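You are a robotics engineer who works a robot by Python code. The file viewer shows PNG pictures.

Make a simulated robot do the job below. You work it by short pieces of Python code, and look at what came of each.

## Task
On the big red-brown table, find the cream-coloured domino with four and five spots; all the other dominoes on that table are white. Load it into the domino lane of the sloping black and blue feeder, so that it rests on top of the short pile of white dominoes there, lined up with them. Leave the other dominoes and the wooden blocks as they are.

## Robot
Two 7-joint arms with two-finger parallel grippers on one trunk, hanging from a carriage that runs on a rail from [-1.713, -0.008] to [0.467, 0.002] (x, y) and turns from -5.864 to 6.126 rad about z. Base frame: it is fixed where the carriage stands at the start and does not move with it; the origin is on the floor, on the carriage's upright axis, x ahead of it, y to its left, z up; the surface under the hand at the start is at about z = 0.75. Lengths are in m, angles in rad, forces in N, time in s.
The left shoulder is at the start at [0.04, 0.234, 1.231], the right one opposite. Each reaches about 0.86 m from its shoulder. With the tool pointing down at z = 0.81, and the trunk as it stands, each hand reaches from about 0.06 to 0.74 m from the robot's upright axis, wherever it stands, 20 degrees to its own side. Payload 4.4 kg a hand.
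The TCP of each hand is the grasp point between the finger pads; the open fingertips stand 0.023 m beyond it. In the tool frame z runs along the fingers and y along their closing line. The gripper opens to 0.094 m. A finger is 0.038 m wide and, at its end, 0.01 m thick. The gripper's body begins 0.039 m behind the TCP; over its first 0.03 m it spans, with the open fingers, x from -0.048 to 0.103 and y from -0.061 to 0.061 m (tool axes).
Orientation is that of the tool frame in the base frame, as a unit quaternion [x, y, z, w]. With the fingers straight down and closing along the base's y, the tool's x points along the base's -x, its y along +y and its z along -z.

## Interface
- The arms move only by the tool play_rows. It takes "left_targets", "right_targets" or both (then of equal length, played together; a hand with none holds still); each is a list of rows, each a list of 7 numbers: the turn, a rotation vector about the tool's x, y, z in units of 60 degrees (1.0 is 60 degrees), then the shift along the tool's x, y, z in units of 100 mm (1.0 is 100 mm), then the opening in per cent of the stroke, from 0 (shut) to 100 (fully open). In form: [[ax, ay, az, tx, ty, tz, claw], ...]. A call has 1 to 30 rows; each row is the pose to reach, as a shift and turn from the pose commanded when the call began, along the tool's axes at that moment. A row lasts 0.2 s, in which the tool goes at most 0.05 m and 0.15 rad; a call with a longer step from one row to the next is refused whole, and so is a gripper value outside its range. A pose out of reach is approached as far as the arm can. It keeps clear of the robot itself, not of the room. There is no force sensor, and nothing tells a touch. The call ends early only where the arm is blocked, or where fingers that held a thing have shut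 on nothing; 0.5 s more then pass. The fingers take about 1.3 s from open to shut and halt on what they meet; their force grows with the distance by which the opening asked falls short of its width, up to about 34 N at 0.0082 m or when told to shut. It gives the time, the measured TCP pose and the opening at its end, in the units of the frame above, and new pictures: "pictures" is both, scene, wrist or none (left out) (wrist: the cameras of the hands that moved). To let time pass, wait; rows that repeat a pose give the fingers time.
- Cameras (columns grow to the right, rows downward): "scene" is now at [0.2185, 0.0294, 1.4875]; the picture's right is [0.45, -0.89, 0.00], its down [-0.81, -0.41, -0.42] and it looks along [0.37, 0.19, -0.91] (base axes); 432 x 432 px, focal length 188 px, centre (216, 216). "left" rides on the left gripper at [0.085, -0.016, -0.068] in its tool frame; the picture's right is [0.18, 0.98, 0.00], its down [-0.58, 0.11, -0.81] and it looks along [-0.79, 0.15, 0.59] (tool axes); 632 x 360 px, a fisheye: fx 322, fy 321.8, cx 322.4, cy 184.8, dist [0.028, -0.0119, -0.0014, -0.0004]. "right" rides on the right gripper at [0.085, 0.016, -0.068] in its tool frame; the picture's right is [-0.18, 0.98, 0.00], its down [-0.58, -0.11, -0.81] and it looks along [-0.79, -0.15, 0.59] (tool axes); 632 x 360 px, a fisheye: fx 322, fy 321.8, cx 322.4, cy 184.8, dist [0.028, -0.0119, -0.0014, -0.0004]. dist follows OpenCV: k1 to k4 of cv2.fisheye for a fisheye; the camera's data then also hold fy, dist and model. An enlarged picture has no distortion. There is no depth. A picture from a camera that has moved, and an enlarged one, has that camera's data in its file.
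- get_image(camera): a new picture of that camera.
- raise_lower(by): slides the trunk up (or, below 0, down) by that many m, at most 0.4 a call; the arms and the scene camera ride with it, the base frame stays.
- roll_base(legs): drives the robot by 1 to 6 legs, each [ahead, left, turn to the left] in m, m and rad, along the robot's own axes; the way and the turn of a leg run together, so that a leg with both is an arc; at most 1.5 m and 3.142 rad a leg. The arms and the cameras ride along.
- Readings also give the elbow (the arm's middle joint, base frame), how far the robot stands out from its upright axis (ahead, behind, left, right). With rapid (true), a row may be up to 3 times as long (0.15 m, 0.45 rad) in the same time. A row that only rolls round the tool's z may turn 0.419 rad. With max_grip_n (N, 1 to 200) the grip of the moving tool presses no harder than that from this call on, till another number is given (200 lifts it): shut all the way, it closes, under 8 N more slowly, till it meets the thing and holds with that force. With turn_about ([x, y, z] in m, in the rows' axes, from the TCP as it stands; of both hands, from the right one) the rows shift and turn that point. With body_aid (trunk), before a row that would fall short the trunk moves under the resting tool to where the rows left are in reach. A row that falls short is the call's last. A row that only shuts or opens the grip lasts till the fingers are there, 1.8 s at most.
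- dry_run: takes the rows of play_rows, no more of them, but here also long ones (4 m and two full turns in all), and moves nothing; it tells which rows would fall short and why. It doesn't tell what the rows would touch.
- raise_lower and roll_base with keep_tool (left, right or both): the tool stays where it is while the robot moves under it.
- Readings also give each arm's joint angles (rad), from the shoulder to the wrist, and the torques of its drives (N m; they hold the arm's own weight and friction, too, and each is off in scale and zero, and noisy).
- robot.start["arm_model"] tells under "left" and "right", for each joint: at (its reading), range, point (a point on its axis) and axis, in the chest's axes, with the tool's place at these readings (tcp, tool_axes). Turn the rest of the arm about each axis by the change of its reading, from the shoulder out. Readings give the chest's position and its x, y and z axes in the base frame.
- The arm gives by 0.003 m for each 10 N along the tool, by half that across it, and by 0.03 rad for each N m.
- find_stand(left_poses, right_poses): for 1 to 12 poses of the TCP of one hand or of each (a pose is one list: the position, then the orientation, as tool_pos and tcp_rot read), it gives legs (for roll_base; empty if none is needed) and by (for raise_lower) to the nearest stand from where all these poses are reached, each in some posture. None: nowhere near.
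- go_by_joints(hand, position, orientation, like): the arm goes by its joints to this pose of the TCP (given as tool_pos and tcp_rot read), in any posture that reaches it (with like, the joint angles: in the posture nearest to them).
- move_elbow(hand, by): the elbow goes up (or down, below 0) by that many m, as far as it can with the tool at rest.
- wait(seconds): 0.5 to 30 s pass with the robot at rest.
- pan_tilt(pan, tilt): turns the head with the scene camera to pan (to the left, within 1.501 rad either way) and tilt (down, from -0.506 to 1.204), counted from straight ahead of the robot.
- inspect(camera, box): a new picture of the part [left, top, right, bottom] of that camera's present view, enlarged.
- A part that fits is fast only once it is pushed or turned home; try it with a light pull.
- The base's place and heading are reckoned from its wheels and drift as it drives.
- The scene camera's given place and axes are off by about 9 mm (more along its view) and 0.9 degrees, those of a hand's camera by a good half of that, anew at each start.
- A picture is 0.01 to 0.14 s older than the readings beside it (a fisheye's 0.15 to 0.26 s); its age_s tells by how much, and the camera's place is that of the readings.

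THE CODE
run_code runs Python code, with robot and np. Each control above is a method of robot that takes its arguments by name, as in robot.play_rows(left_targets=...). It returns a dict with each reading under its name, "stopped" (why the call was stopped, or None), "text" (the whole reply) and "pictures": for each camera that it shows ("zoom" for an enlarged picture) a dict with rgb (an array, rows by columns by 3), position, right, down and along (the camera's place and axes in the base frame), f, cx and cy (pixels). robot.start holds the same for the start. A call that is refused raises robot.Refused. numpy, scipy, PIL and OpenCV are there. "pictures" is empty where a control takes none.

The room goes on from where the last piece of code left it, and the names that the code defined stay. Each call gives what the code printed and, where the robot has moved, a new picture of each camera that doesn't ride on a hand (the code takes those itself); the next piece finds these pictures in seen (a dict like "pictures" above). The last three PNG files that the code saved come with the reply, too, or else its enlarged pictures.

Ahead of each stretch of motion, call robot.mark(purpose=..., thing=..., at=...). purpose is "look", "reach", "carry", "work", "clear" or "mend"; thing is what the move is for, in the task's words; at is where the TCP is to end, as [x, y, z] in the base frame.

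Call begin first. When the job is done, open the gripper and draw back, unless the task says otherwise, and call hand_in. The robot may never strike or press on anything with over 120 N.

Request:
begin()

```text
The code runs in /workdir/runs/start0.
t: 0.0
left_tool_pos: [0.5079, 0.3422, 1.236]
left_tcp_rot: [0.001, 1.0, 0.0, 0.001]
left_grip_width: 0.094
left_joint angles: [-0.59, 2.367, 0.599, 1.707, 2.194, -1.358, 0.531]
left_joint torques: [17.14, 8.46, 7.58, -3.75, -0.22, -0.09, -0.14]
left_elbow: [0.2155, 0.4821, 1.4529]
right_tool_pos: [0.5117, -0.0708, 1.2269]
right_tcp_rot: [0.0, 1.0, 0.0, 0.0]
right_grip_width: 0.0938
right_joint angles: [1.669, 0.403, -1.25, 1.641, -1.45, 1.922, -1.868]
right_joint torques: [29.92, 0.11, 5.88, -0.06, 0.0, -0.05, 0.07]
right_elbow: [0.3927, -0.3552, 1.2753]
trunk travel left (down, up): [-0.448, 0.322]
robot x, y, heading: [0.002, 0.0028, -0.002]
stands out: [0.561, 0.094, 0.568, 0.429]
chest position: [-0.0007, -0.0004, 1.2298]
chest axes: [[1.0, 0.0, 0.0], [0.0, 1.0, 0.0], [0.0, 0.0, 1.0]]
head pan, tilt: [0.466, 1.141]
at 0 s; pictures: scene
```

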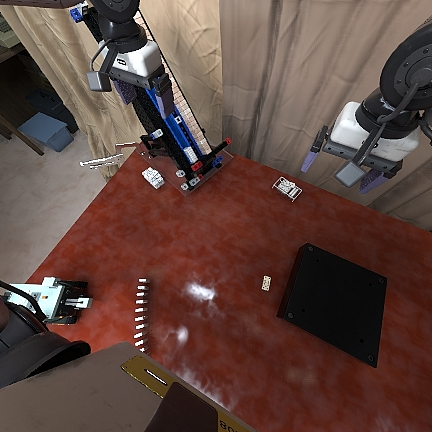

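```python
print(robot.start.keys())
print(robot.start['text'])
print(robot.start['arm_model'])
from PIL import Image
def sv(p,n):
    Image.fromarray(p['rgb']).save(n)
r=robot.inspect(camera='scene',box=[236,255,296,315]); print(r['text']); print({k:v for k,v in r['pictures']['zoom'].items() if k!='rgb'}); z1=r['pictures']['zoom']; sv(z1,'a.png')
r=robot.inspect(camera='scene',box=[120,90,240,210]); z2=r['pictures']['zoom']; sv(z2,'b.png')
r=robot.get_image(camera='left'); sv(r['pictures']['left'],'c.png'); print({k:v for k,v in r['pictures']['left'].items() if k!='rgb'})
```

```text
dict_keys(['stopped', 'text', 't', 'left_tool_pos', 'left_tcp_rot', 'left_grip_width', 'left_joint angles', 'left_joint torques', 'left_elbow', 'right_tool_pos', 'right_tcp_rot', 'right_grip_width', 'right_joint angles', 'right_joint torques', 'right_elbow', 'trunk travel left (down, up)', 'robot x, y, heading', 'stands out', 'chest position', 'chest axes', 'head pan, tilt', 'pictures', 'arm_model'])
t: 0.0
left_tool_pos: [0.5079, 0.3422, 1.236]
left_tcp_rot: [0.001, 1.0, 0.0, 0.001]
left_grip_width: 0.094
left_joint angles: [-0.59, 2.367, 0.599, 1.707, 2.194, -1.358, 0.531]
left_joint torques: [17.14, 8.46, 7.58, -3.75, -0.22, -0.09, -0.14]
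left_elbow: [0.2155, 0.4821, 1.4529]
right_tool_pos: [0.5117, -0.0708, 1.2269]
right_tcp_rot: [0.0, 1.0, 0.0, 0.0]
right_grip_width: 0.0938
right_joint angles: [1.669, 0.403, -1.25, 1.641, -1.45, 1.922, -1.868]
right_joint torques: [29.92, 0.11, 5.88, -0.06, 0.0, -0.05, 0.07]
right_elbow: [0.3927, -0.3552, 1.2753]
trunk travel left (down, up): [-0.448, 0.322]
robot x, y, heading: [0.002, 0.0028, -0.002]
stands out: [0.561, 0.094, 0.568, 0.429]
chest position: [-0.0007, -0.0004, 1.2298]
chest axes: [[1.0, 0.0, 0.0], [0.0, 1.0, 0.0], [0.0, 0.0, 1.0]]
head pan, tilt: [0.466, 1.141]
{'left': {'at': [-0.59044, 2.36702, 0.59935, 1.70676, 2.1937, -1.35787, 0.53023], 'range': [[-1.15192, 2.96706], [-0.40143, 2.56563], [-2.56563, 2.56563], [0.03491, 2.51327], [-2.86234, 2.86234], [-2.00713, 2.00713], [-3.00197, 3.00197]], 'point': [[0.04, 0.1614, 0.0], [0.04, 0.2343, 0.0], [0.0847, 0.3129, 0.0667], [0.2173, 0.4836, 0.2183], [0.3213, 0.4521, 0.2141], [0.508, 0.3427, 0.1673], [0.508, 0.3427, 0.1123]], 'axis': [[0.0, -1.0, 0.0], [0.8307, 0.0, -0.5567], [-0.3979, -0.6994, -0.5938], [0.1471, 0.5902, -0.7937], [-0.8432, 0.4943, 0.2113], [-0.5057, -0.8627, -0.0001], [-0.0002, 0.0, 1.0]], 'slides': [False, False, False, False, False, False, False], 'tcp': [0.508, 0.3427, 0.0053], 'tool_axes': [[-1.0, 0.0, -0.0002], [0.0, 1.0, 0.0], [0.0002, 0.0, -1.0]]}, 'right': {'at': [1.66801, 0.40265, -1.24948, 1.64026, -1.44985, 1.92073, -1.86803], 'range': [[-1.15192, 2.96706], [-0.40143, 2.56563], [-2.56563, 2.56563], [0.03491, 2.51327], [-2.86234, 2.86234], [-2.00713, 2.00713], [-3.00197, 3.00197]], 'point': [[0.04, -0.1614, 0.0], [0.04, -0.2344, 0.0], [0.1429, -0.2784, 0.01], [0.3935, -0.3538, 0.0444], [0.4515, -0.2706, 0.0837], [0.5124, -0.0718, 0.1597], [0.5124, -0.0718, 0.1047]], 'axis': [[0.0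, -1.0, 0.0], [0.097, 0.0, -0.9953], [0.9157, -0.3919, 0.0892], [-0.2152, -0.2906, 0.9323], [0.2751, 0.898, 0.3434], [-0.9561, 0.2929, -0.0001], [0.0002, 0.0005, -1.0]], 'slides': [False, False, False, False, False, False, False], 'tcp': [0.5124, -0.0718, -0.0023], 'tool_axes': [[-1.0, 0.0, -0.0002], [0.0, 1.0, 0.0005], [0.0002, 0.0005, -1.0]]}}
7.20 times; it has an f, cx and cy of its own
{'position': array([0.2185, 0.0294, 1.4875]), 'right': array([ 0.4499, -0.8931,  0.    ]), 'down': array([-0.8122, -0.4091, -0.4159]), 'along': array([ 0.3715,  0.1871, -0.9094]), 'f': 1355.4, 'cx': -144.0, 'cy': -280.8, 'age_s': 0.039}
{'position': array([0.4218, 0.3286, 1.3039]), 'right': array([-0.1838,  0.983 ,  0.    ]), 'down': array([0.5809, 0.1086, 0.8067]), 'along': array([ 0.793 ,  0.1483, -0.5909]), 'f': 322.0, 'cx': 322.4, 'cy': 184.8, 'fy': 321.8, 'dist': array([ 0.028 , -0.0119, -0.0014, -0.0004]), 'model': 'fisheye', 'age_s': 0.181}
at 0 s; pictures: a.png, b.png, c.png
```

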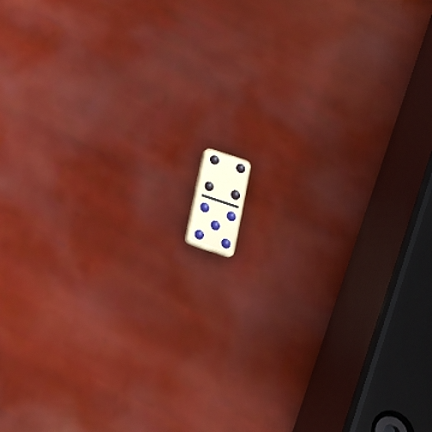

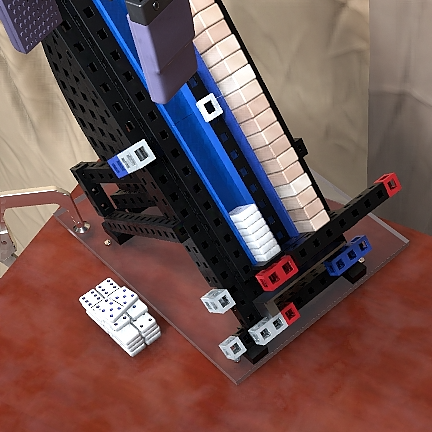

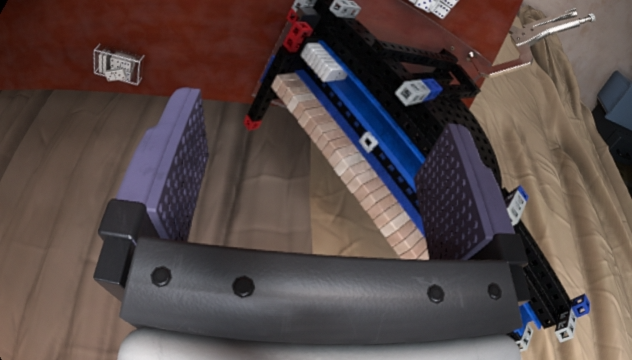

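```python
def zoom(cam,box,name=None):
    r=robot.inspect(camera=cam,box=box); z=r['pictures']['zoom']
    if name: sv(z,name)
    return z
def info(z): print({k:v for k,v in z.items() if k!='rgb'}, z['rgb'].shape)
zs1=zoom('scene',[170,130,215,175],'a.png'); info(zs1)
zl1=zoom('left',[280,15,380,115],'b.png'); info(zl1)
r=robot.get_image(camera='right'); sv(r['pictures']['right'],'c.png'); info(r['pictures']['right'])
```

```text
{'position': array([0.2185, 0.0294, 1.4875]), 'right': array([ 0.4499, -0.8931,  0.    ]), 'down': array([-0.8122, -0.4091, -0.4159]), 'along': array([ 0.3715,  0.1871, -0.9094]), 'f': 1807.2, 'cx': 441.6, 'cy': 825.6, 'age_s': 0.039} (432, 432, 3)
{'position': array([0.4218, 0.3286, 1.3039]), 'right': array([-0.1838,  0.983 ,  0.    ]), 'down': array([0.5809, 0.1086, 0.8067]), 'along': array([ 0.793 ,  0.1483, -0.5909]), 'f': 1735.7, 'cx': 269.7, 'cy': 1014.1, 'age_s': 0.181} (632, 632, 3)
{'position': array([ 0.4256, -0.0562,  1.297 ]), 'right': array([0.1846, 0.9828, 0.001 ]), 'down': array([ 0.5814, -0.11  ,  0.8062]), 'along': array([ 0.7925, -0.1483, -0.5917]), 'f': 322.0, 'cx': 322.4, 'cy': 184.8, 'fy': 321.8, 'dist': array([ 0.028 , -0.0119, -0.0014, -0.0004]), 'model': 'fisheye', 'age_s': 0.242} (360, 632, 3)
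at 0 s; pictures: a.png, b.png, c.png
```

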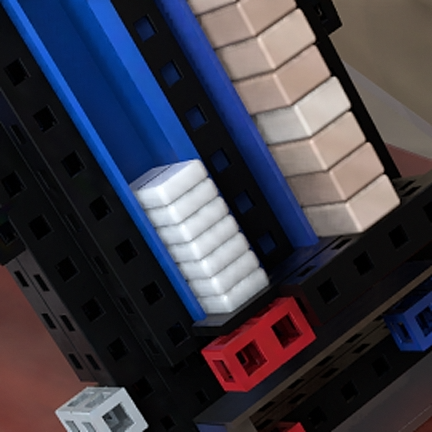

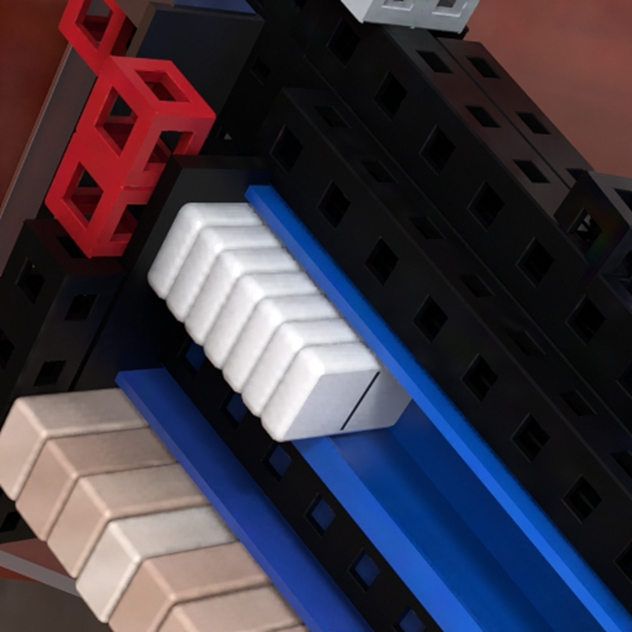

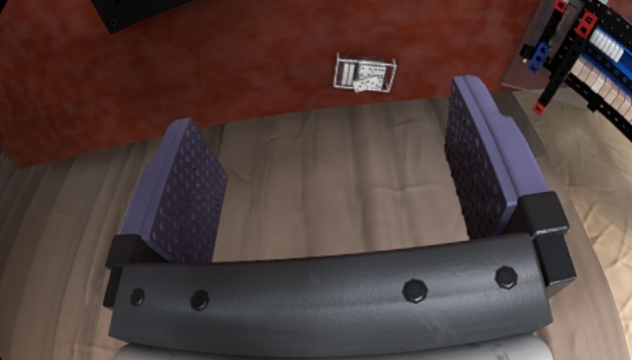

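```python
zr1=zoom('right',[560,5,632,77],'a.png'); info(zr1)
zl2=zoom('left',[230,0,530,300],'b.png'); info(zl2)
zs2=zoom('scene',[60,0,260,200],'c.png'); info(zs2)
```

```text
{'position': array([ 0.4256, -0.0562,  1.297 ]), 'right': array([0.1846, 0.9828, 0.001 ]), 'down': array([ 0.5814, -0.11  ,  0.8062]), 'along': array([ 0.7925, -0.1483, -0.5917]), 'f': 842.0, 'cx': -789.8, 'cy': 908.1, 'age_s': 0.242} (632, 632, 3)
{'position': array([0.4218, 0.3286, 1.3039]), 'right': array([-0.1838,  0.983 ,  0.    ]), 'down': array([0.5809, 0.1086, 0.8067]), 'along': array([ 0.793 ,  0.1483, -0.5909]), 'f': 529.4, 'cx': 177.3, 'cy': 402.1, 'age_s': 0.181} (632, 632, 3)
{'position': array([0.2185, 0.0294, 1.4875]), 'right': array([ 0.4499, -0.8931,  0.    ]), 'down': array([-0.8122, -0.4091, -0.4159]), 'along': array([ 0.3715,  0.1871, -0.9094]), 'f': 406.6, 'cx': 337.0, 'cy': 466.6, 'age_s': 0.039} (432, 432, 3)
at 0 s; pictures: a.png, b.png, c.png
```

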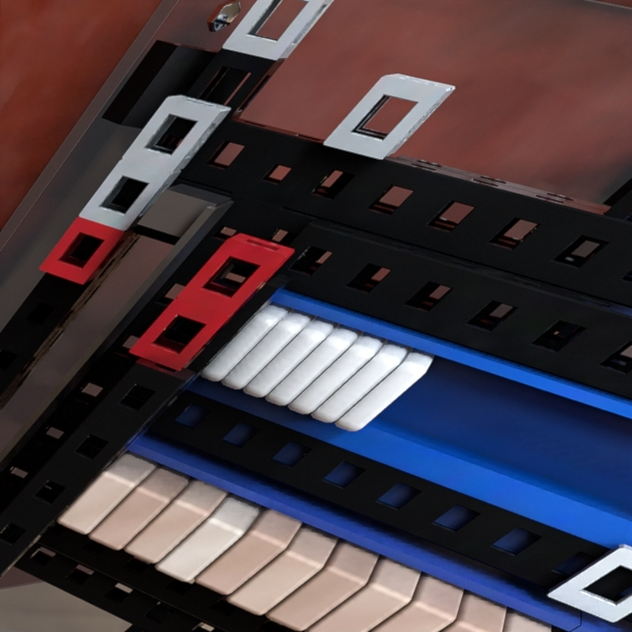

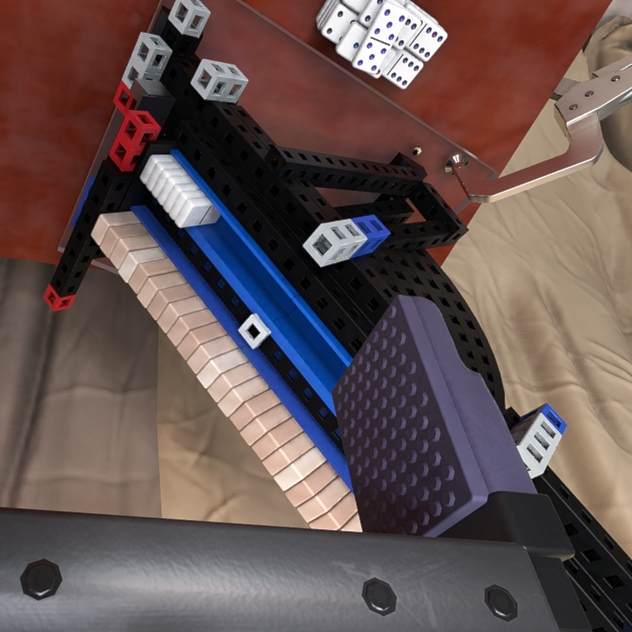

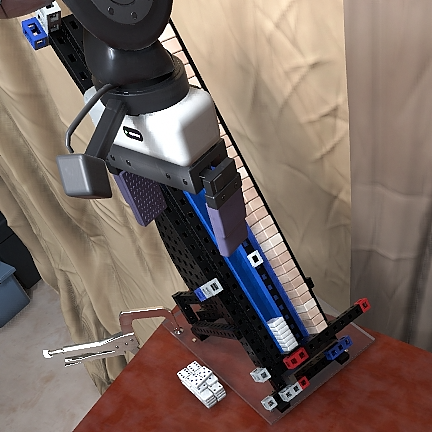

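```python
import cv2
from scipy.spatial.transform import Rotation as Rot
def ray(z,u,v):
    if z.get('model')=='fisheye':
        K=np.array([[z['f'],0,z['cx']],[0,z['fy'],z['cy']],[0,0,1]])
        p=cv2.fisheye.undistortPoints(np.array([[[u,v]]],float),K,np.array(z['dist']))[0,0]
        x,y=p
    else:
        x=(u-z['cx'])/z['f']; y=(v-z['cy'])/z['f']
    d=x*np.array(z['right'])+y*np.array(z['down'])+np.array(z['along'])
    return np.array(z['position']),d/np.linalg.norm(d)
def proj(z,P):
    P=np.atleast_2d(P)-z['position']
    c=np.stack([P@z['right'],P@z['down'],P@z['along']],1)
    if z.get('model')=='fisheye':
        K=np.array([[z['f'],0,z['cx']],[0,z['fy'],z['cy']],[0,0,1]])
        return cv2.fisheye.projectPoints(c[None].astype(float),np.zeros(3),np.zeros(3),K,np.array(z['dist']))[0][0]
    return np.stack([z['cx']+z['f']*c[:,0]/c[:,2],z['cy']+z['f']*c[:,1]/c[:,2]],1)
def tri(*obs):
    A=np.zeros((3,3));b=np.zeros(3);R=[ray(*o) for o in obs]
    for o,d in R:
        M=np.eye(3)-np.outer(d,d);A+=M;b+=M@o
    P=np.linalg.solve(A,b)
    return P,[np.linalg.norm(np.cross(P-o,d)) for o,d in R]
def onz(z,u,v,h):
    o,d=ray(z,u,v); return o+d*(h-o[2])/d[2]
np.set_printoptions(precision=4,suppress=True)
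def crop(z,box,name,s=4,pts=None):
    im=z['rgb'][box[1]:box[3],box[0]:box[2]]
    im=cv2.resize(im,None,fx=s,fy=s,interpolation=cv2.INTER_CUBIC)
    for x in range((box[0]//20+1)*20,box[2],20):
        X=int((x-box[0]+0.5)*s); cv2.line(im,(X,0),(X,8),(0,255,0),1); cv2.putText(im,str(x),(X-12,20),0,0.4,(0,255,0),1)
    for y in range((box[1]//20+1)*20,box[3],20):
        Y=int((y-box[1]+0.5)*s); cv2.line(im,(0,Y),(8,Y),(0,255,0),1); cv2.putText(im,str(y),(10,Y+4),0,0.4,(0,255,0),1)
    if pts is not None:
        for p in pts: cv2.circle(im,(int((p[0]-box[0]+.5)*s),int((p[1]-box[1]+.5)*s)),2,(255,0,255),-1)
    Image.fromarray(im).save(name)
crop(zs1,[100,130,320,350],'a.png')
crop(zl1,[130,170,430,470],'b.png',3)
crop(zr1,[170,240,470,480],'c.png',3)
```

```text
at 0 s; pictures: a.png, b.png, c.png
```

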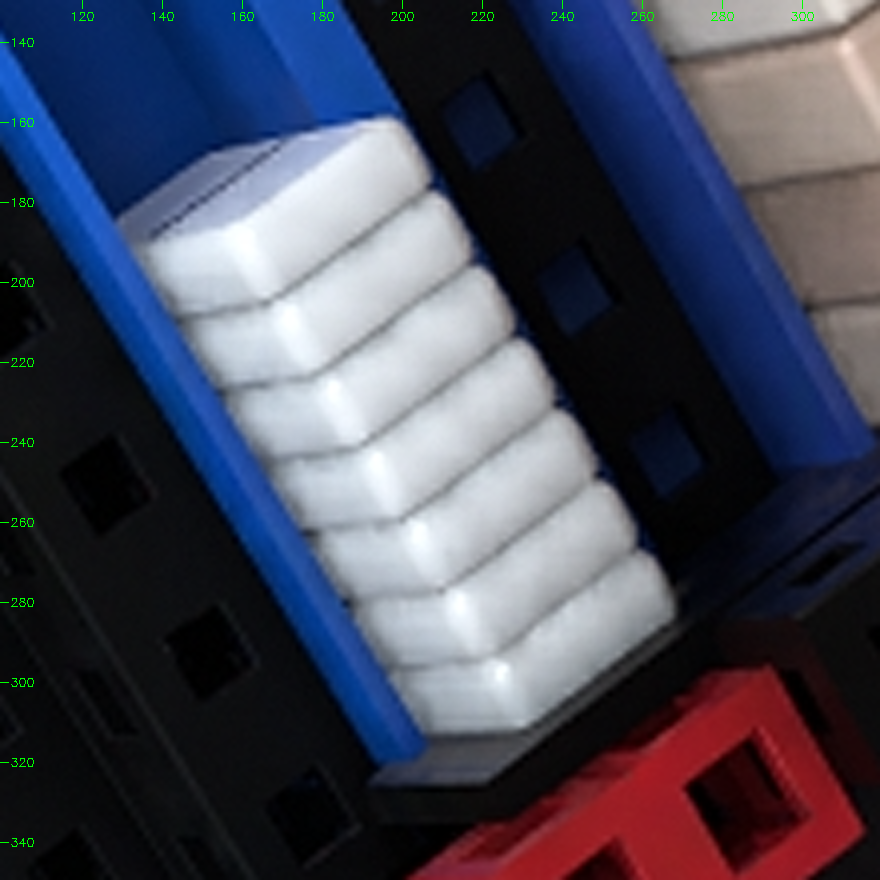

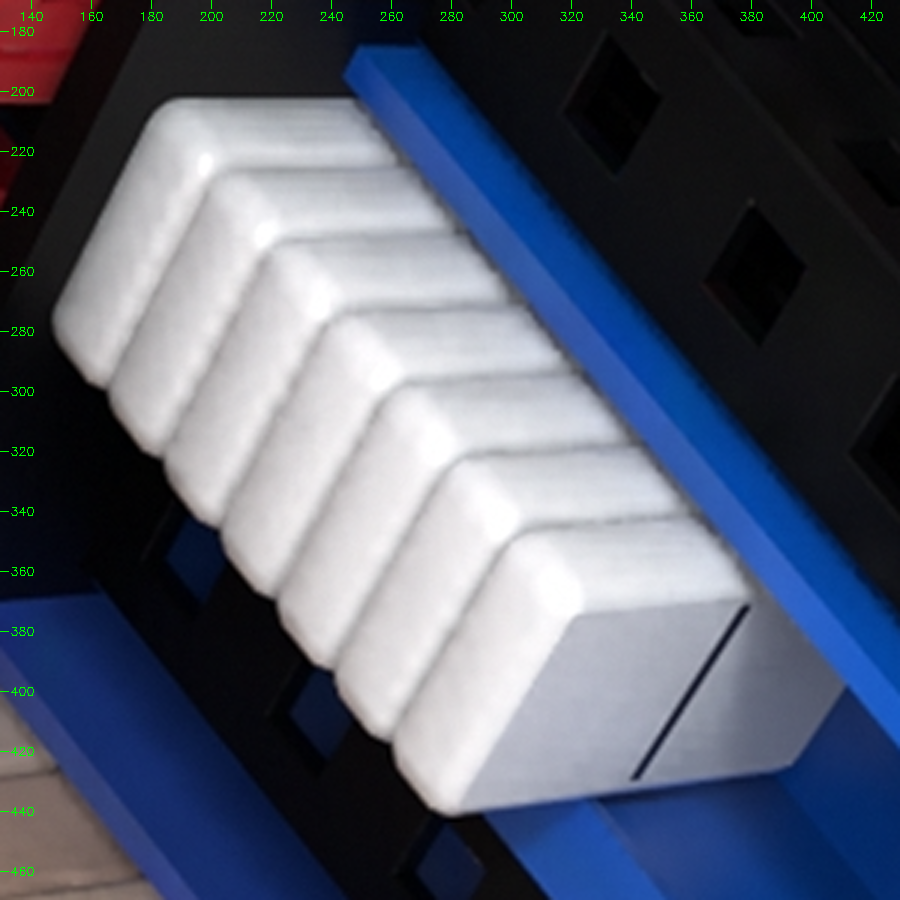

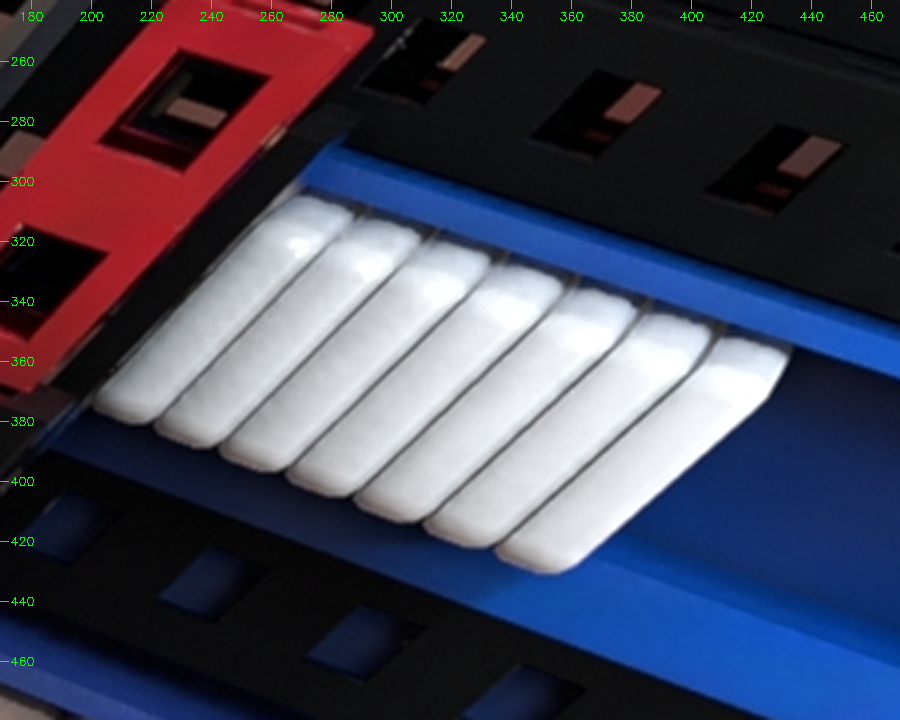

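```python
F={'A':[(zs1,158.5,185),(zl1,322,374),(zr1,424,374)],
'B':[(zs1,198,157.5),(zl1,277,443),(zr1,358,433)],
'C':[(zs1,230,312),(zl1,184,201),(zr1,257,318)],
'D':[(zs1,270,283),(zl1,144,277),(zr1,197,376)],
'M1':[(zs1,136,188.5),(zl1,379,371)],'M2':[(zs1,170,165),(zl1,341,429)],'E':[(zs1,153,168),(zl1,394,425)]}
P={}
for k,o in F.items():
    P[k],e=tri(*o); print(k,P[k],np.array(e), tri(*o[:2])[0], tri(*o[1:])[0] if len(o)>2 else '')
for u,v in [(203,147),(252,158),(234,259),(184,246)]:
    print(onz(z1,u,v,0.757))
```

```text
A [0.6554 0.3831 0.9311] [0.0083 0.0065 0.004 ] [0.675  0.3913 0.9038] [0.6559 0.3855 0.9352]
B [0.6756 0.3759 0.9321] [0.0088 0.0066 0.0039] [0.6955 0.3834 0.9055] [0.6763 0.3784 0.9363]
C [0.644  0.3475 0.8859] [0.0084 0.006  0.0042] [0.6588 0.3521 0.8613] [0.6445 0.3493 0.8911]
D [0.6658 0.3403 0.8852] [0.0083 0.0064 0.004 ] [0.6813 0.3444 0.8617] [0.6663 0.3422 0.8901]
M1 [0.6811 0.4087 0.8882] [0.0046 0.0046] [0.6811 0.4087 0.8882] 
M2 [0.6997 0.4023 0.8886] [0.005 0.005] [0.6997 0.4023 0.8886] 
E [0.71   0.4207 0.8685] [0.0044 0.0044] [0.71   0.4207 0.8685] 
[ 0.3802 -0.0904  0.757 ]
[ 0.3864 -0.1149  0.757 ]
[ 0.3364 -0.1234  0.757 ]
[ 0.3308 -0.0988  0.757 ]
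at 0 s; pictures: none, as the robot has not moved
```

```python
zg1=zoom('scene',[80,30,190,140],'a.png')
zg2=zoom('scene',[290,80,420,210],'b.png')
L0=robot.get_image(camera='left')['pictures']['left']
R0=robot.get_image(camera='right')['pictures']['right']
S0=robot.get_image(camera='scene')['pictures']['scene']
crop(L0,[80,60,560,340],'c.png',3)
```

```text
at 0 s; pictures: a.png, b.png, c.png
```

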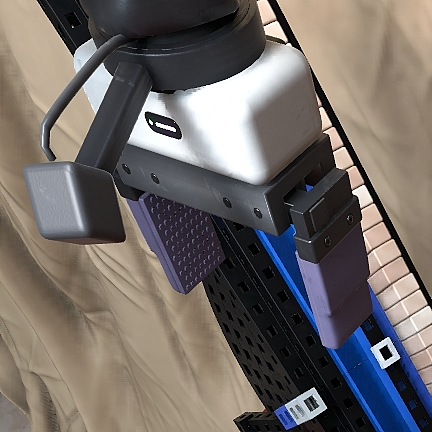

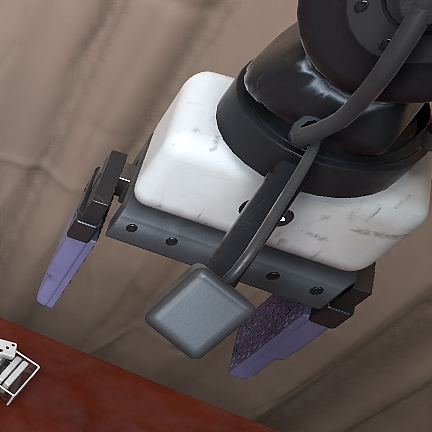

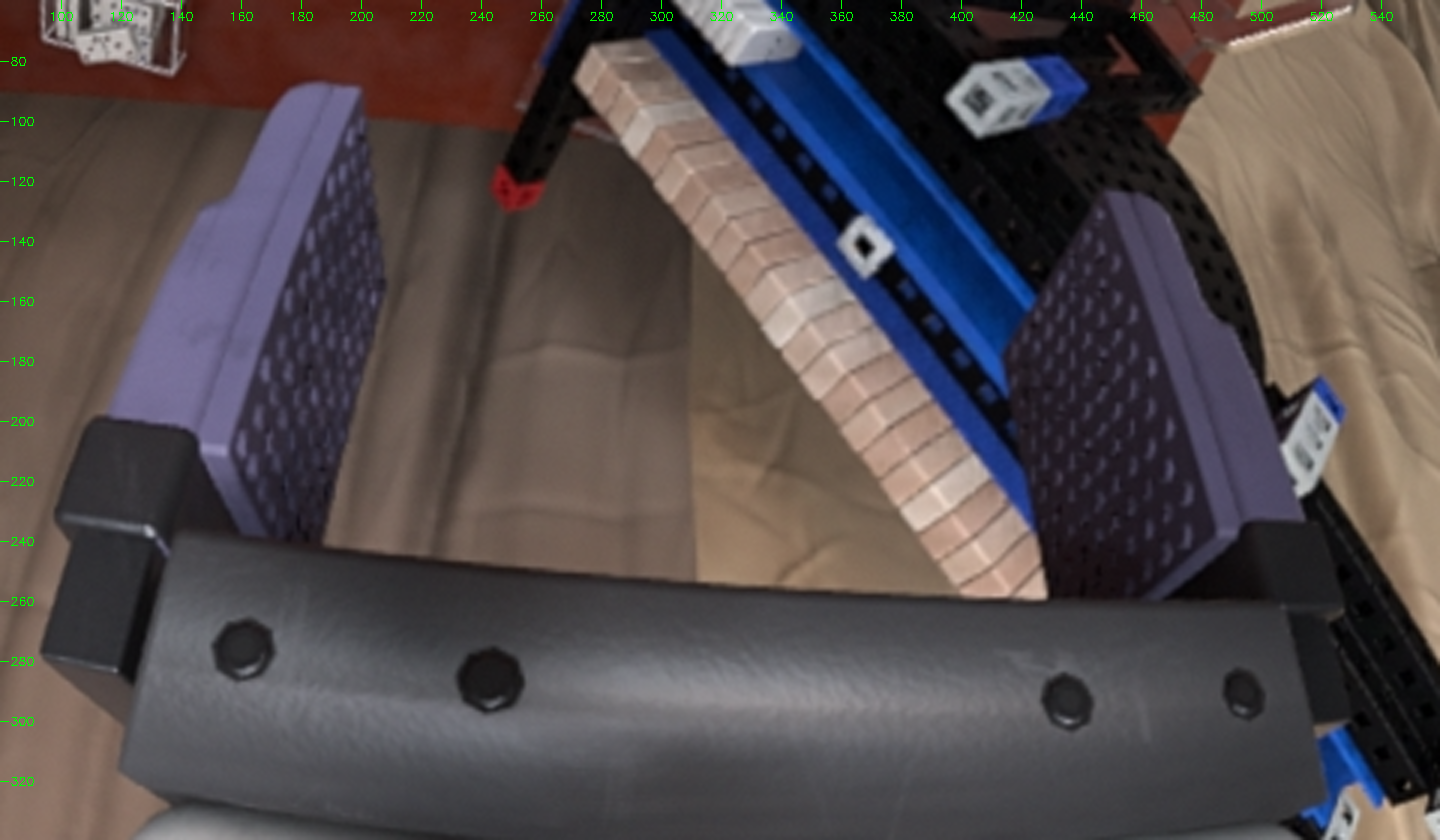

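```python
st=robot.start
def pose(r,h): return np.array(r[h+'_tool_pos']),Rot.from_quat(r[h+'_tcp_rot']).as_matrix()
pL,RL=pose(st,'left'); pR,RR=pose(st,'right')
def tool_ray(z,u,v,p,R):
    o,d=ray(z,u,v); return R.T@(o-p),R.T@d
def ony(z,u,v,p,R,y):
    o,d=tool_ray(z,u,v,p,R); return o+d*(y-o[1])/d[1]
for u,v,y in [(199,89,-.047),(207.5,156,-.047),(156,209,-.047),(448,124,.047),(413.5,178,.047),(485,237,.047)]:
    print(ony(L0,u,v,pL,RL,y))
print('scene')
for u,v,y in [(186,294,.047),(224,256,.047),(145,205,.047)]:
    print(ony(zg1,u,v,pL,RL,y))
a=zoom('left',[130,70,250,190],'a.png'); zfa=a
b=zoom('left',[390,105,510,225],'b.png'); zfb=b
crop(R0,[80,60,600,340],'c.png',3)
```

```text
[ 0.0084 -0.047   0.0289]
[-0.0325 -0.047   0.03  ]
[ 0.0067 -0.047  -0.0239]
[0.018  0.047  0.0176]
[-0.0159  0.047   0.0176]
[ 0.0185  0.047  -0.0298]
scene
[0.0187 0.047  0.0298]
[-0.0177  0.047   0.0289]
[ 0.0192  0.047  -0.0185]
at 0 s; pictures: a.png, b.png, c.png
```

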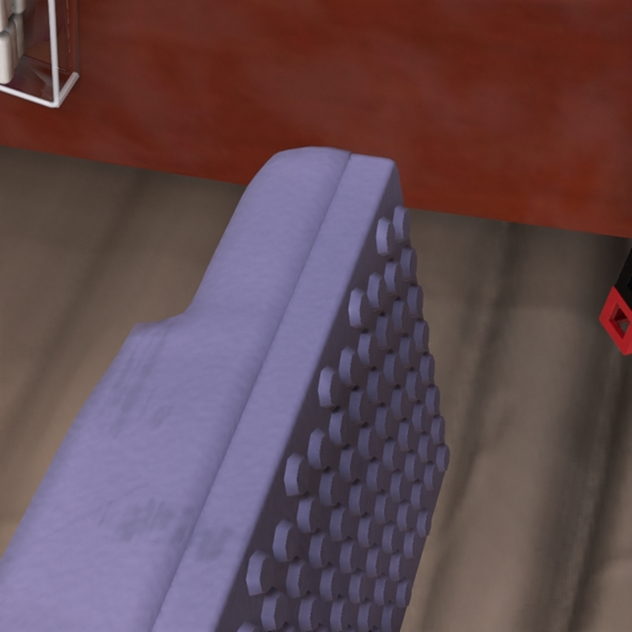

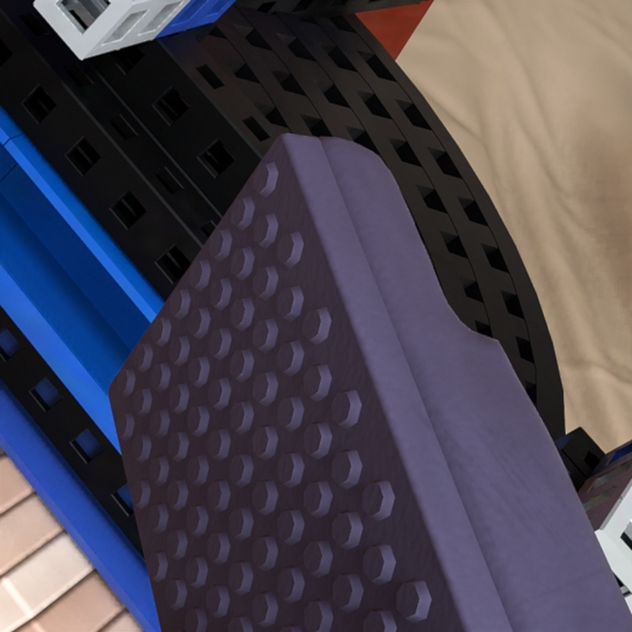

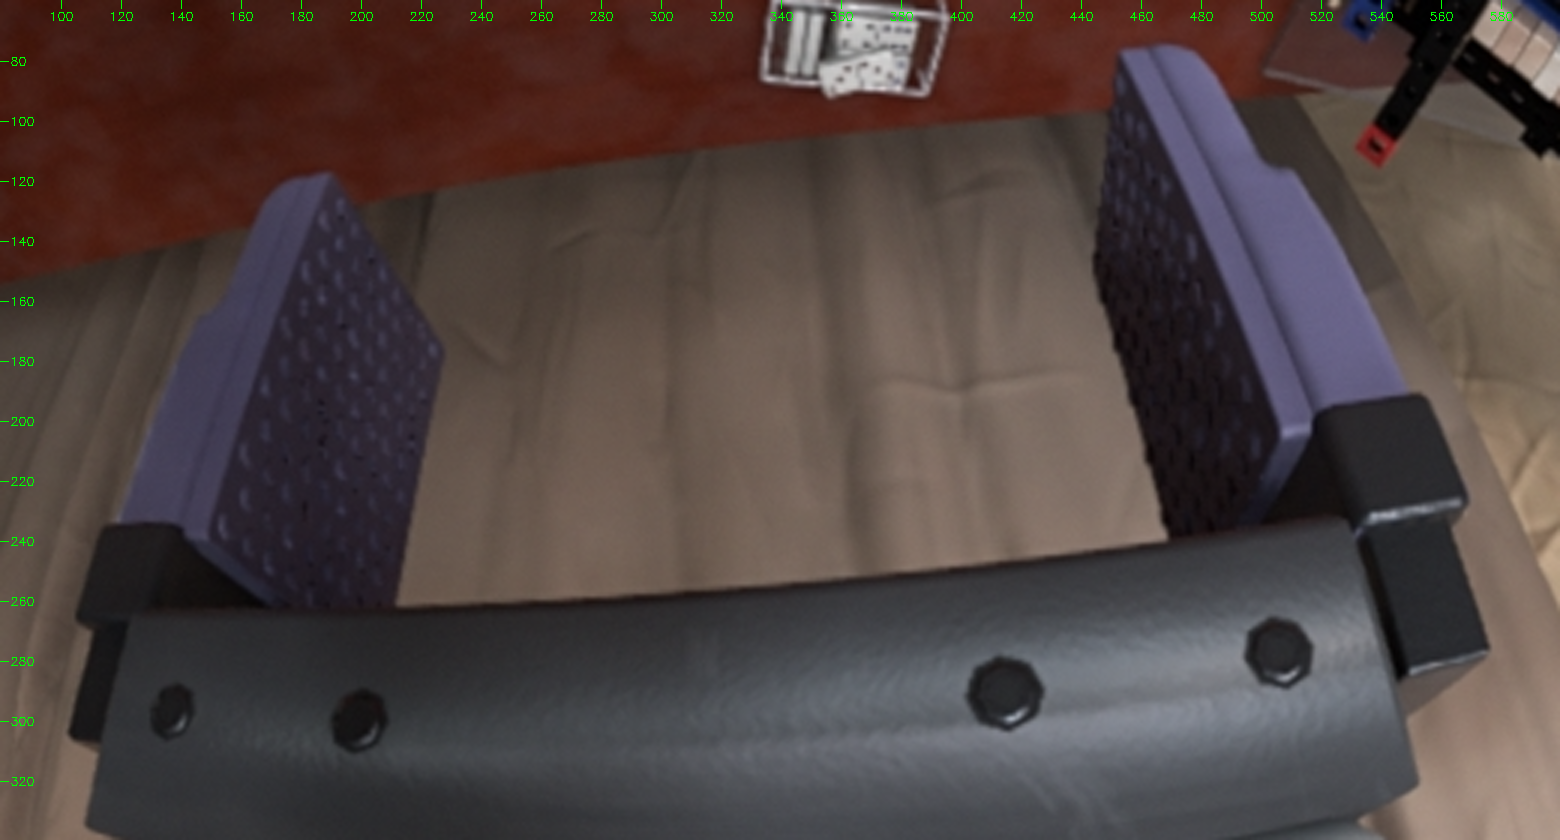

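```python
zsb=zoom('scene',[267,168,307,208]); zlb=zoom('left',[85,35,150,100]); zrb=zoom('right',[328,40,402,114])
crop(zsb,[0,0,432,432],'a.png',2);crop(zlb,[0,0,632,632],'b.png',1.5);crop(zrb,[0,0,632,632],'c.png',1.5)
```

```text
at 0 s; pictures: a.png, b.png, c.png
```

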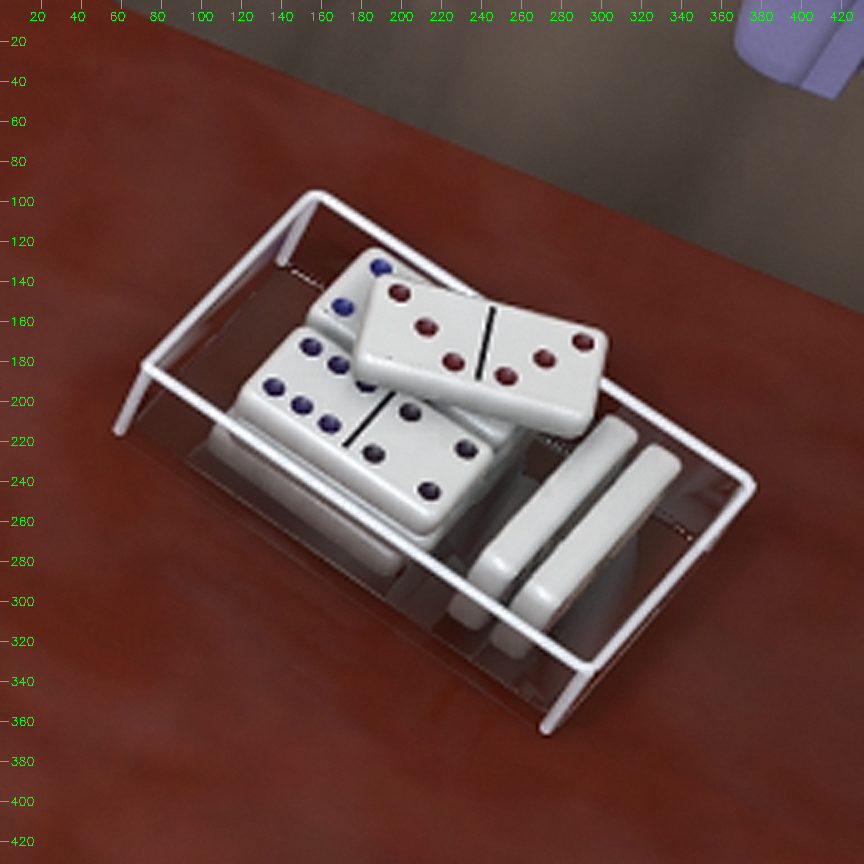

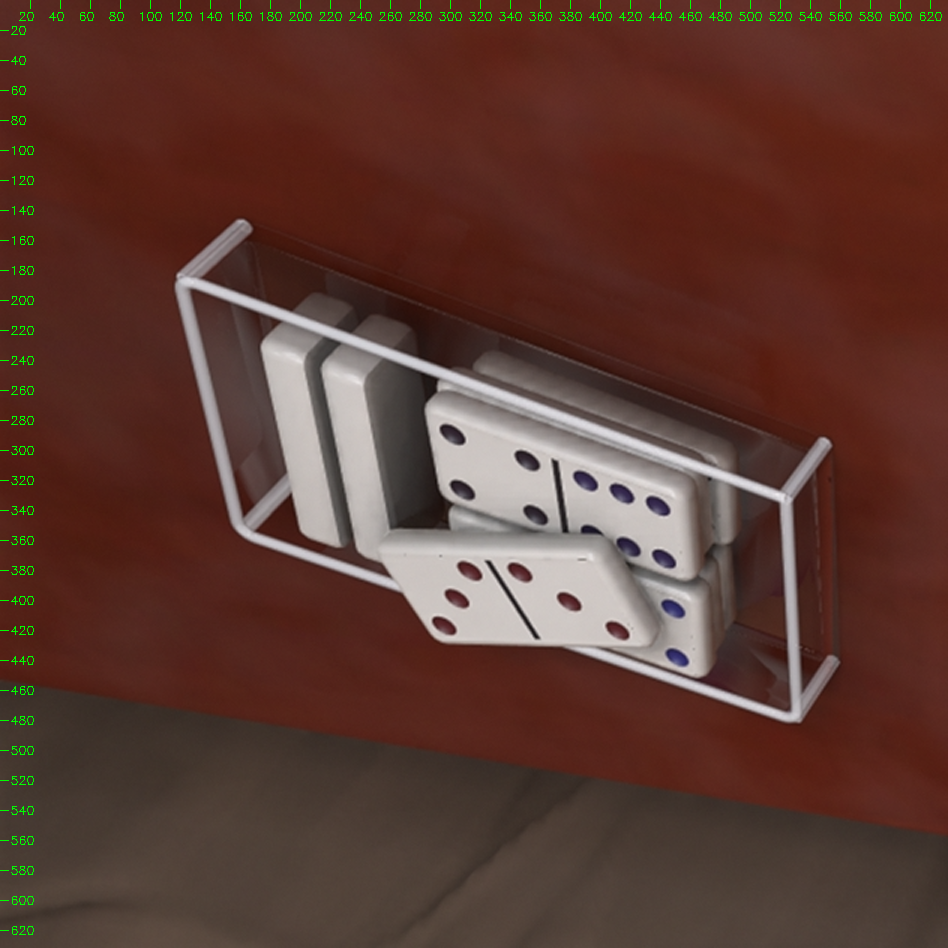

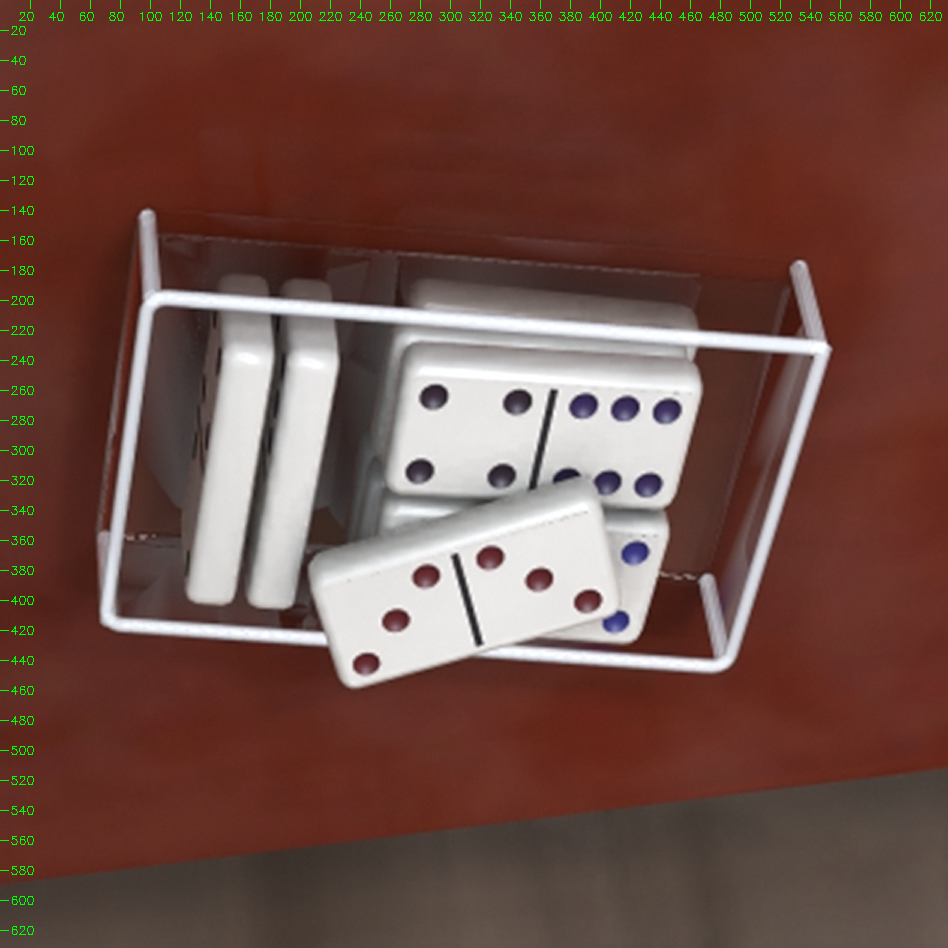

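```python
OBS={}
def add(name,z,cam,X,Y,s=1,box=(0,0),w=1.0):
    OBS.setdefault(name,[]).append((z,cam,(X+.5)/s-.5+box[0],(Y+.5)/s-.5+box[1],w))
for n,a,b,c in [('b1',(429,491),(452,434),(433,397)),('b2',(274,387),(657,505),(667,410)),('b3',(583,342),(444,626),(366,663)),('b4',(399,293),(617,630),(588,601)),('f1',(546,730),(244,226),(147,214)),('f2',(119,431),(824,443),(799,266))]:
    add(n,zsb,'s',*a,2);add(n,zlb,'l',*b,1.5);add(n,zrb,'r',*c,1.5)
zsc=zoom('scene',[128,148,200,220]); zlc=zoom('left',[395,0,470,40]); 
crop(zsc,[0,0,432,432],'a.png',2.5);print(zlc['rgb'].shape);sv(zlc,'b.png')
zld=zoom('left',[270,0,370,60]); crop(zld,[0,0,632,632],'c.png',1.5)
```

```text
(632, 632, 3)
at 0 s; pictures: a.png, b.png, c.png
```

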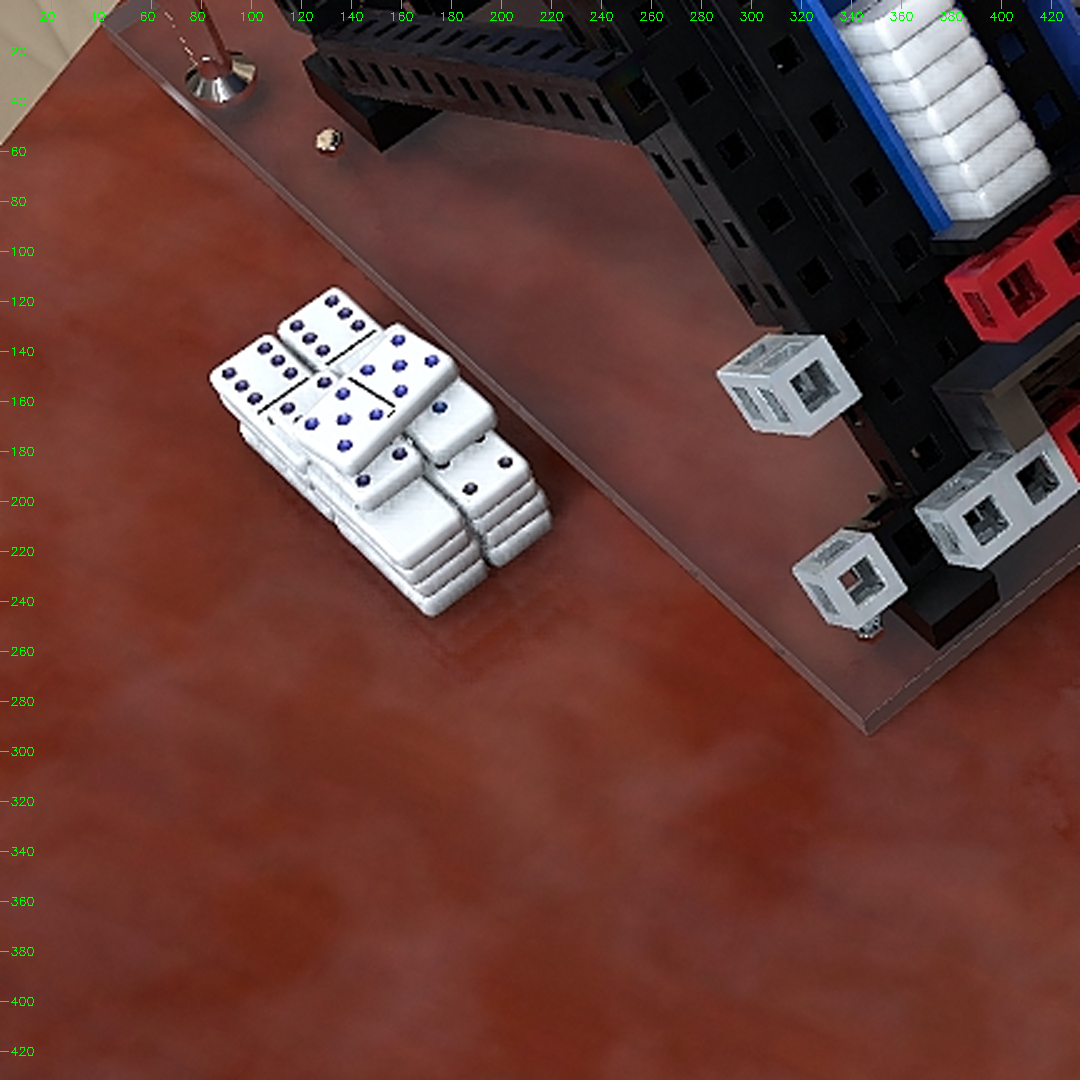

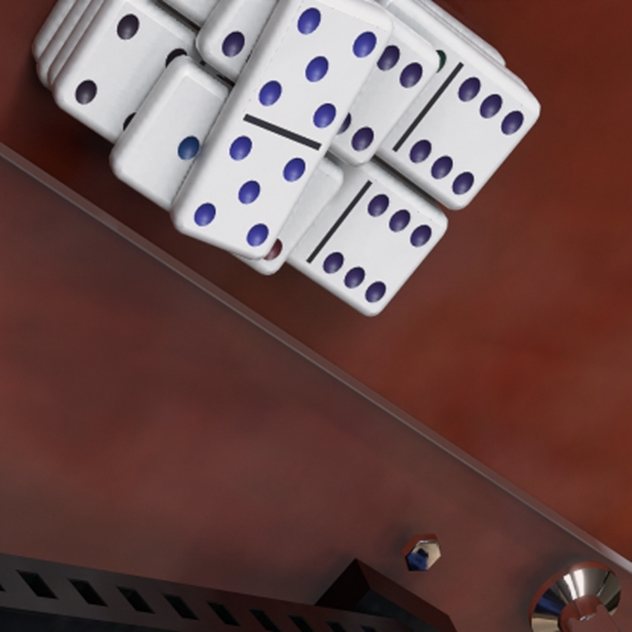

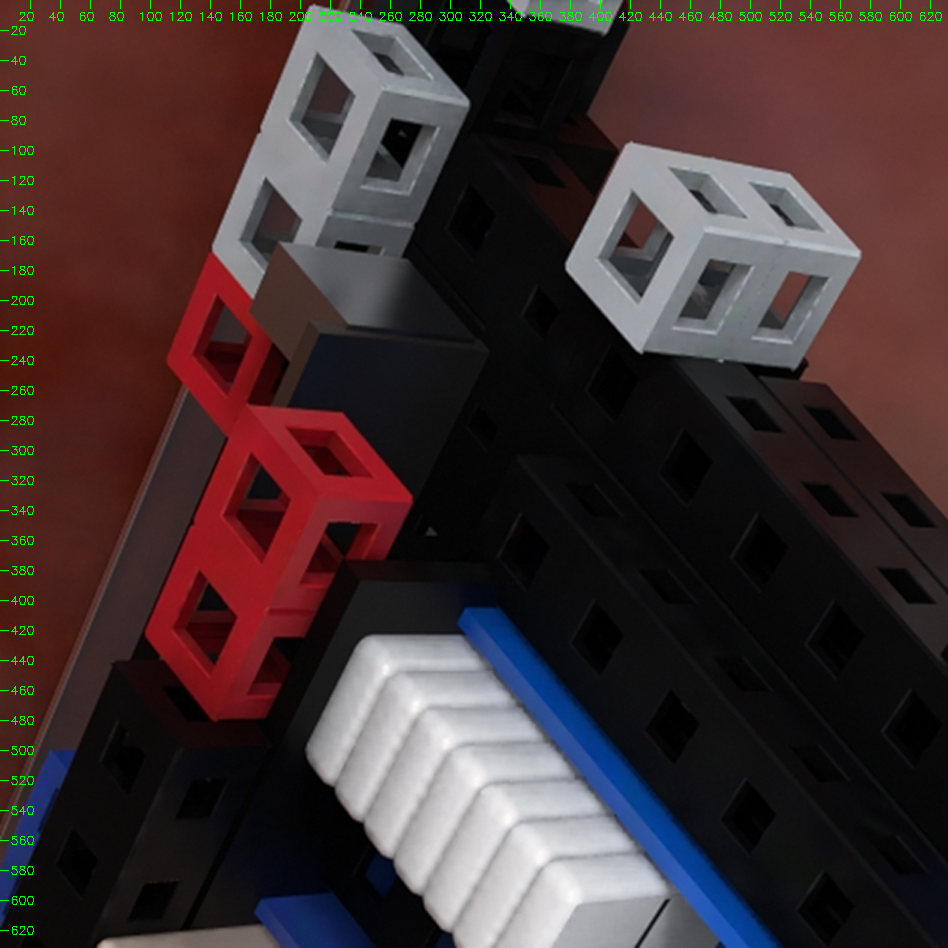

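```python
def bright(z,g=0.5):
    z=dict(z); z['rgb']=(255*(z['rgb']/255.)**g).astype(np.uint8); return z
zse=zoom('scene',[290,225,400,335]); zre=zoom('right',[85,0,215,50]); 
crop(bright(zse),[0,0,432,432],'a.png',2);crop(bright(zre),[0,0,632,632],'b.png',1.5)
```

```text
at 0 s; pictures: a.png, b.png
```

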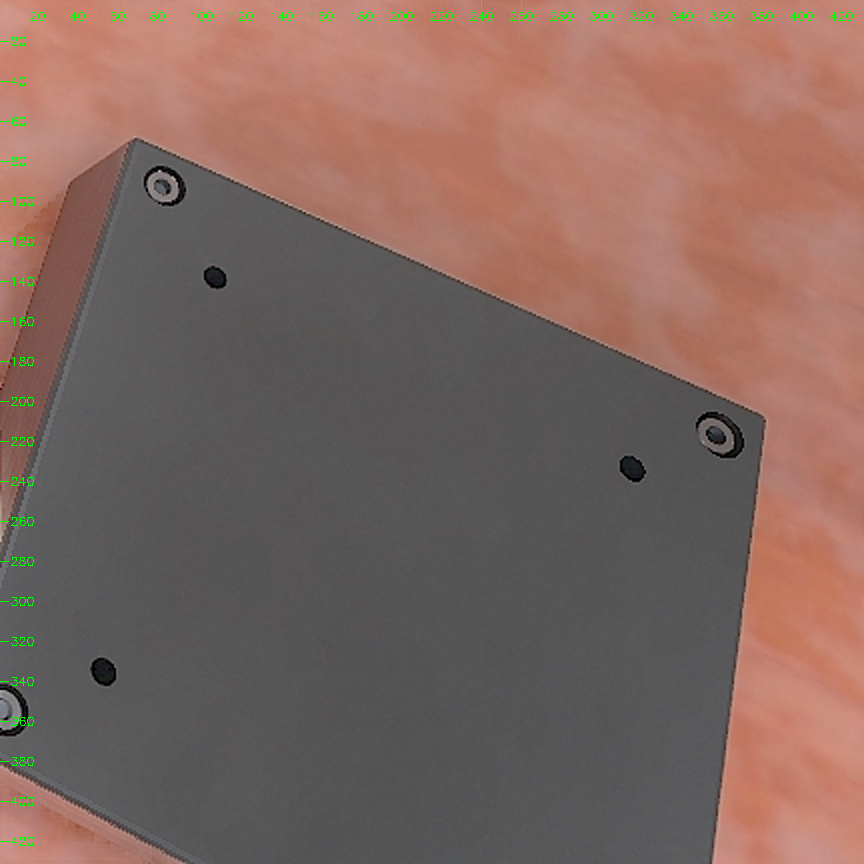

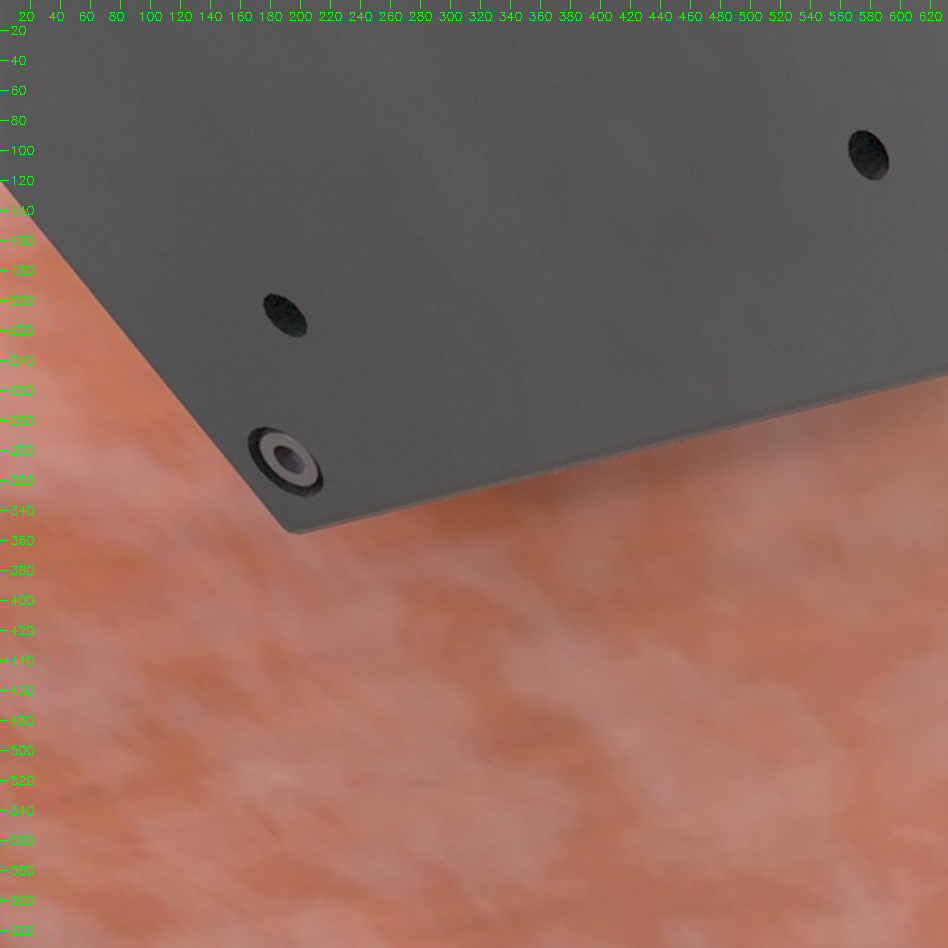

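```python
add('h1',zse,'s',632,468,2);add('h1',zre,'r',285,315,1.5)
add('h2',zse,'s',215,277,2);add('h2',zre,'r',868,155,1.5)
for n,a,b in [('s1',(400,365),(249,191)),('s2',(229,373),(513,122)),('s3',(505,462),(86,91)),('s4',(332,300),(375,292)),('nut',(328,140),(422,552))]:
    add(n,zsc,'s',*a,2.5);add(n,zlc,'l',*b)
add('w1',zsc,'s',861,397,2.5);add('w1',zld,'l',566,264,1.5);add('w1',zr1,'r',325,142)
add('w2',zsc,'s',826,336,2.5);add('w2',zld,'l',642,352,1.5);add('w2',zr1,'r',383,158)
add('r1',zs1,'s',315.5,337);add('r1',zld,'l',146,633,1.5);add('r1',zr1,'r',130,350)
add('r2',zs1,'s',292,296);add('r2',zld,'l',217,719,1.5);add('r2',zr1,'r',181,371)
for k,o in F.items():
    for (z,u,v),c in zip(o,'slr'): add(k,z,c,u,v,w=0.4)
crop(bright(zg1,.7),[80,120,400,380],'a.png',3);crop(bright(zg2,.7),[20,140,400,400],'b.png',3)
```

```text
at 0 s; pictures: a.png, b.png
```

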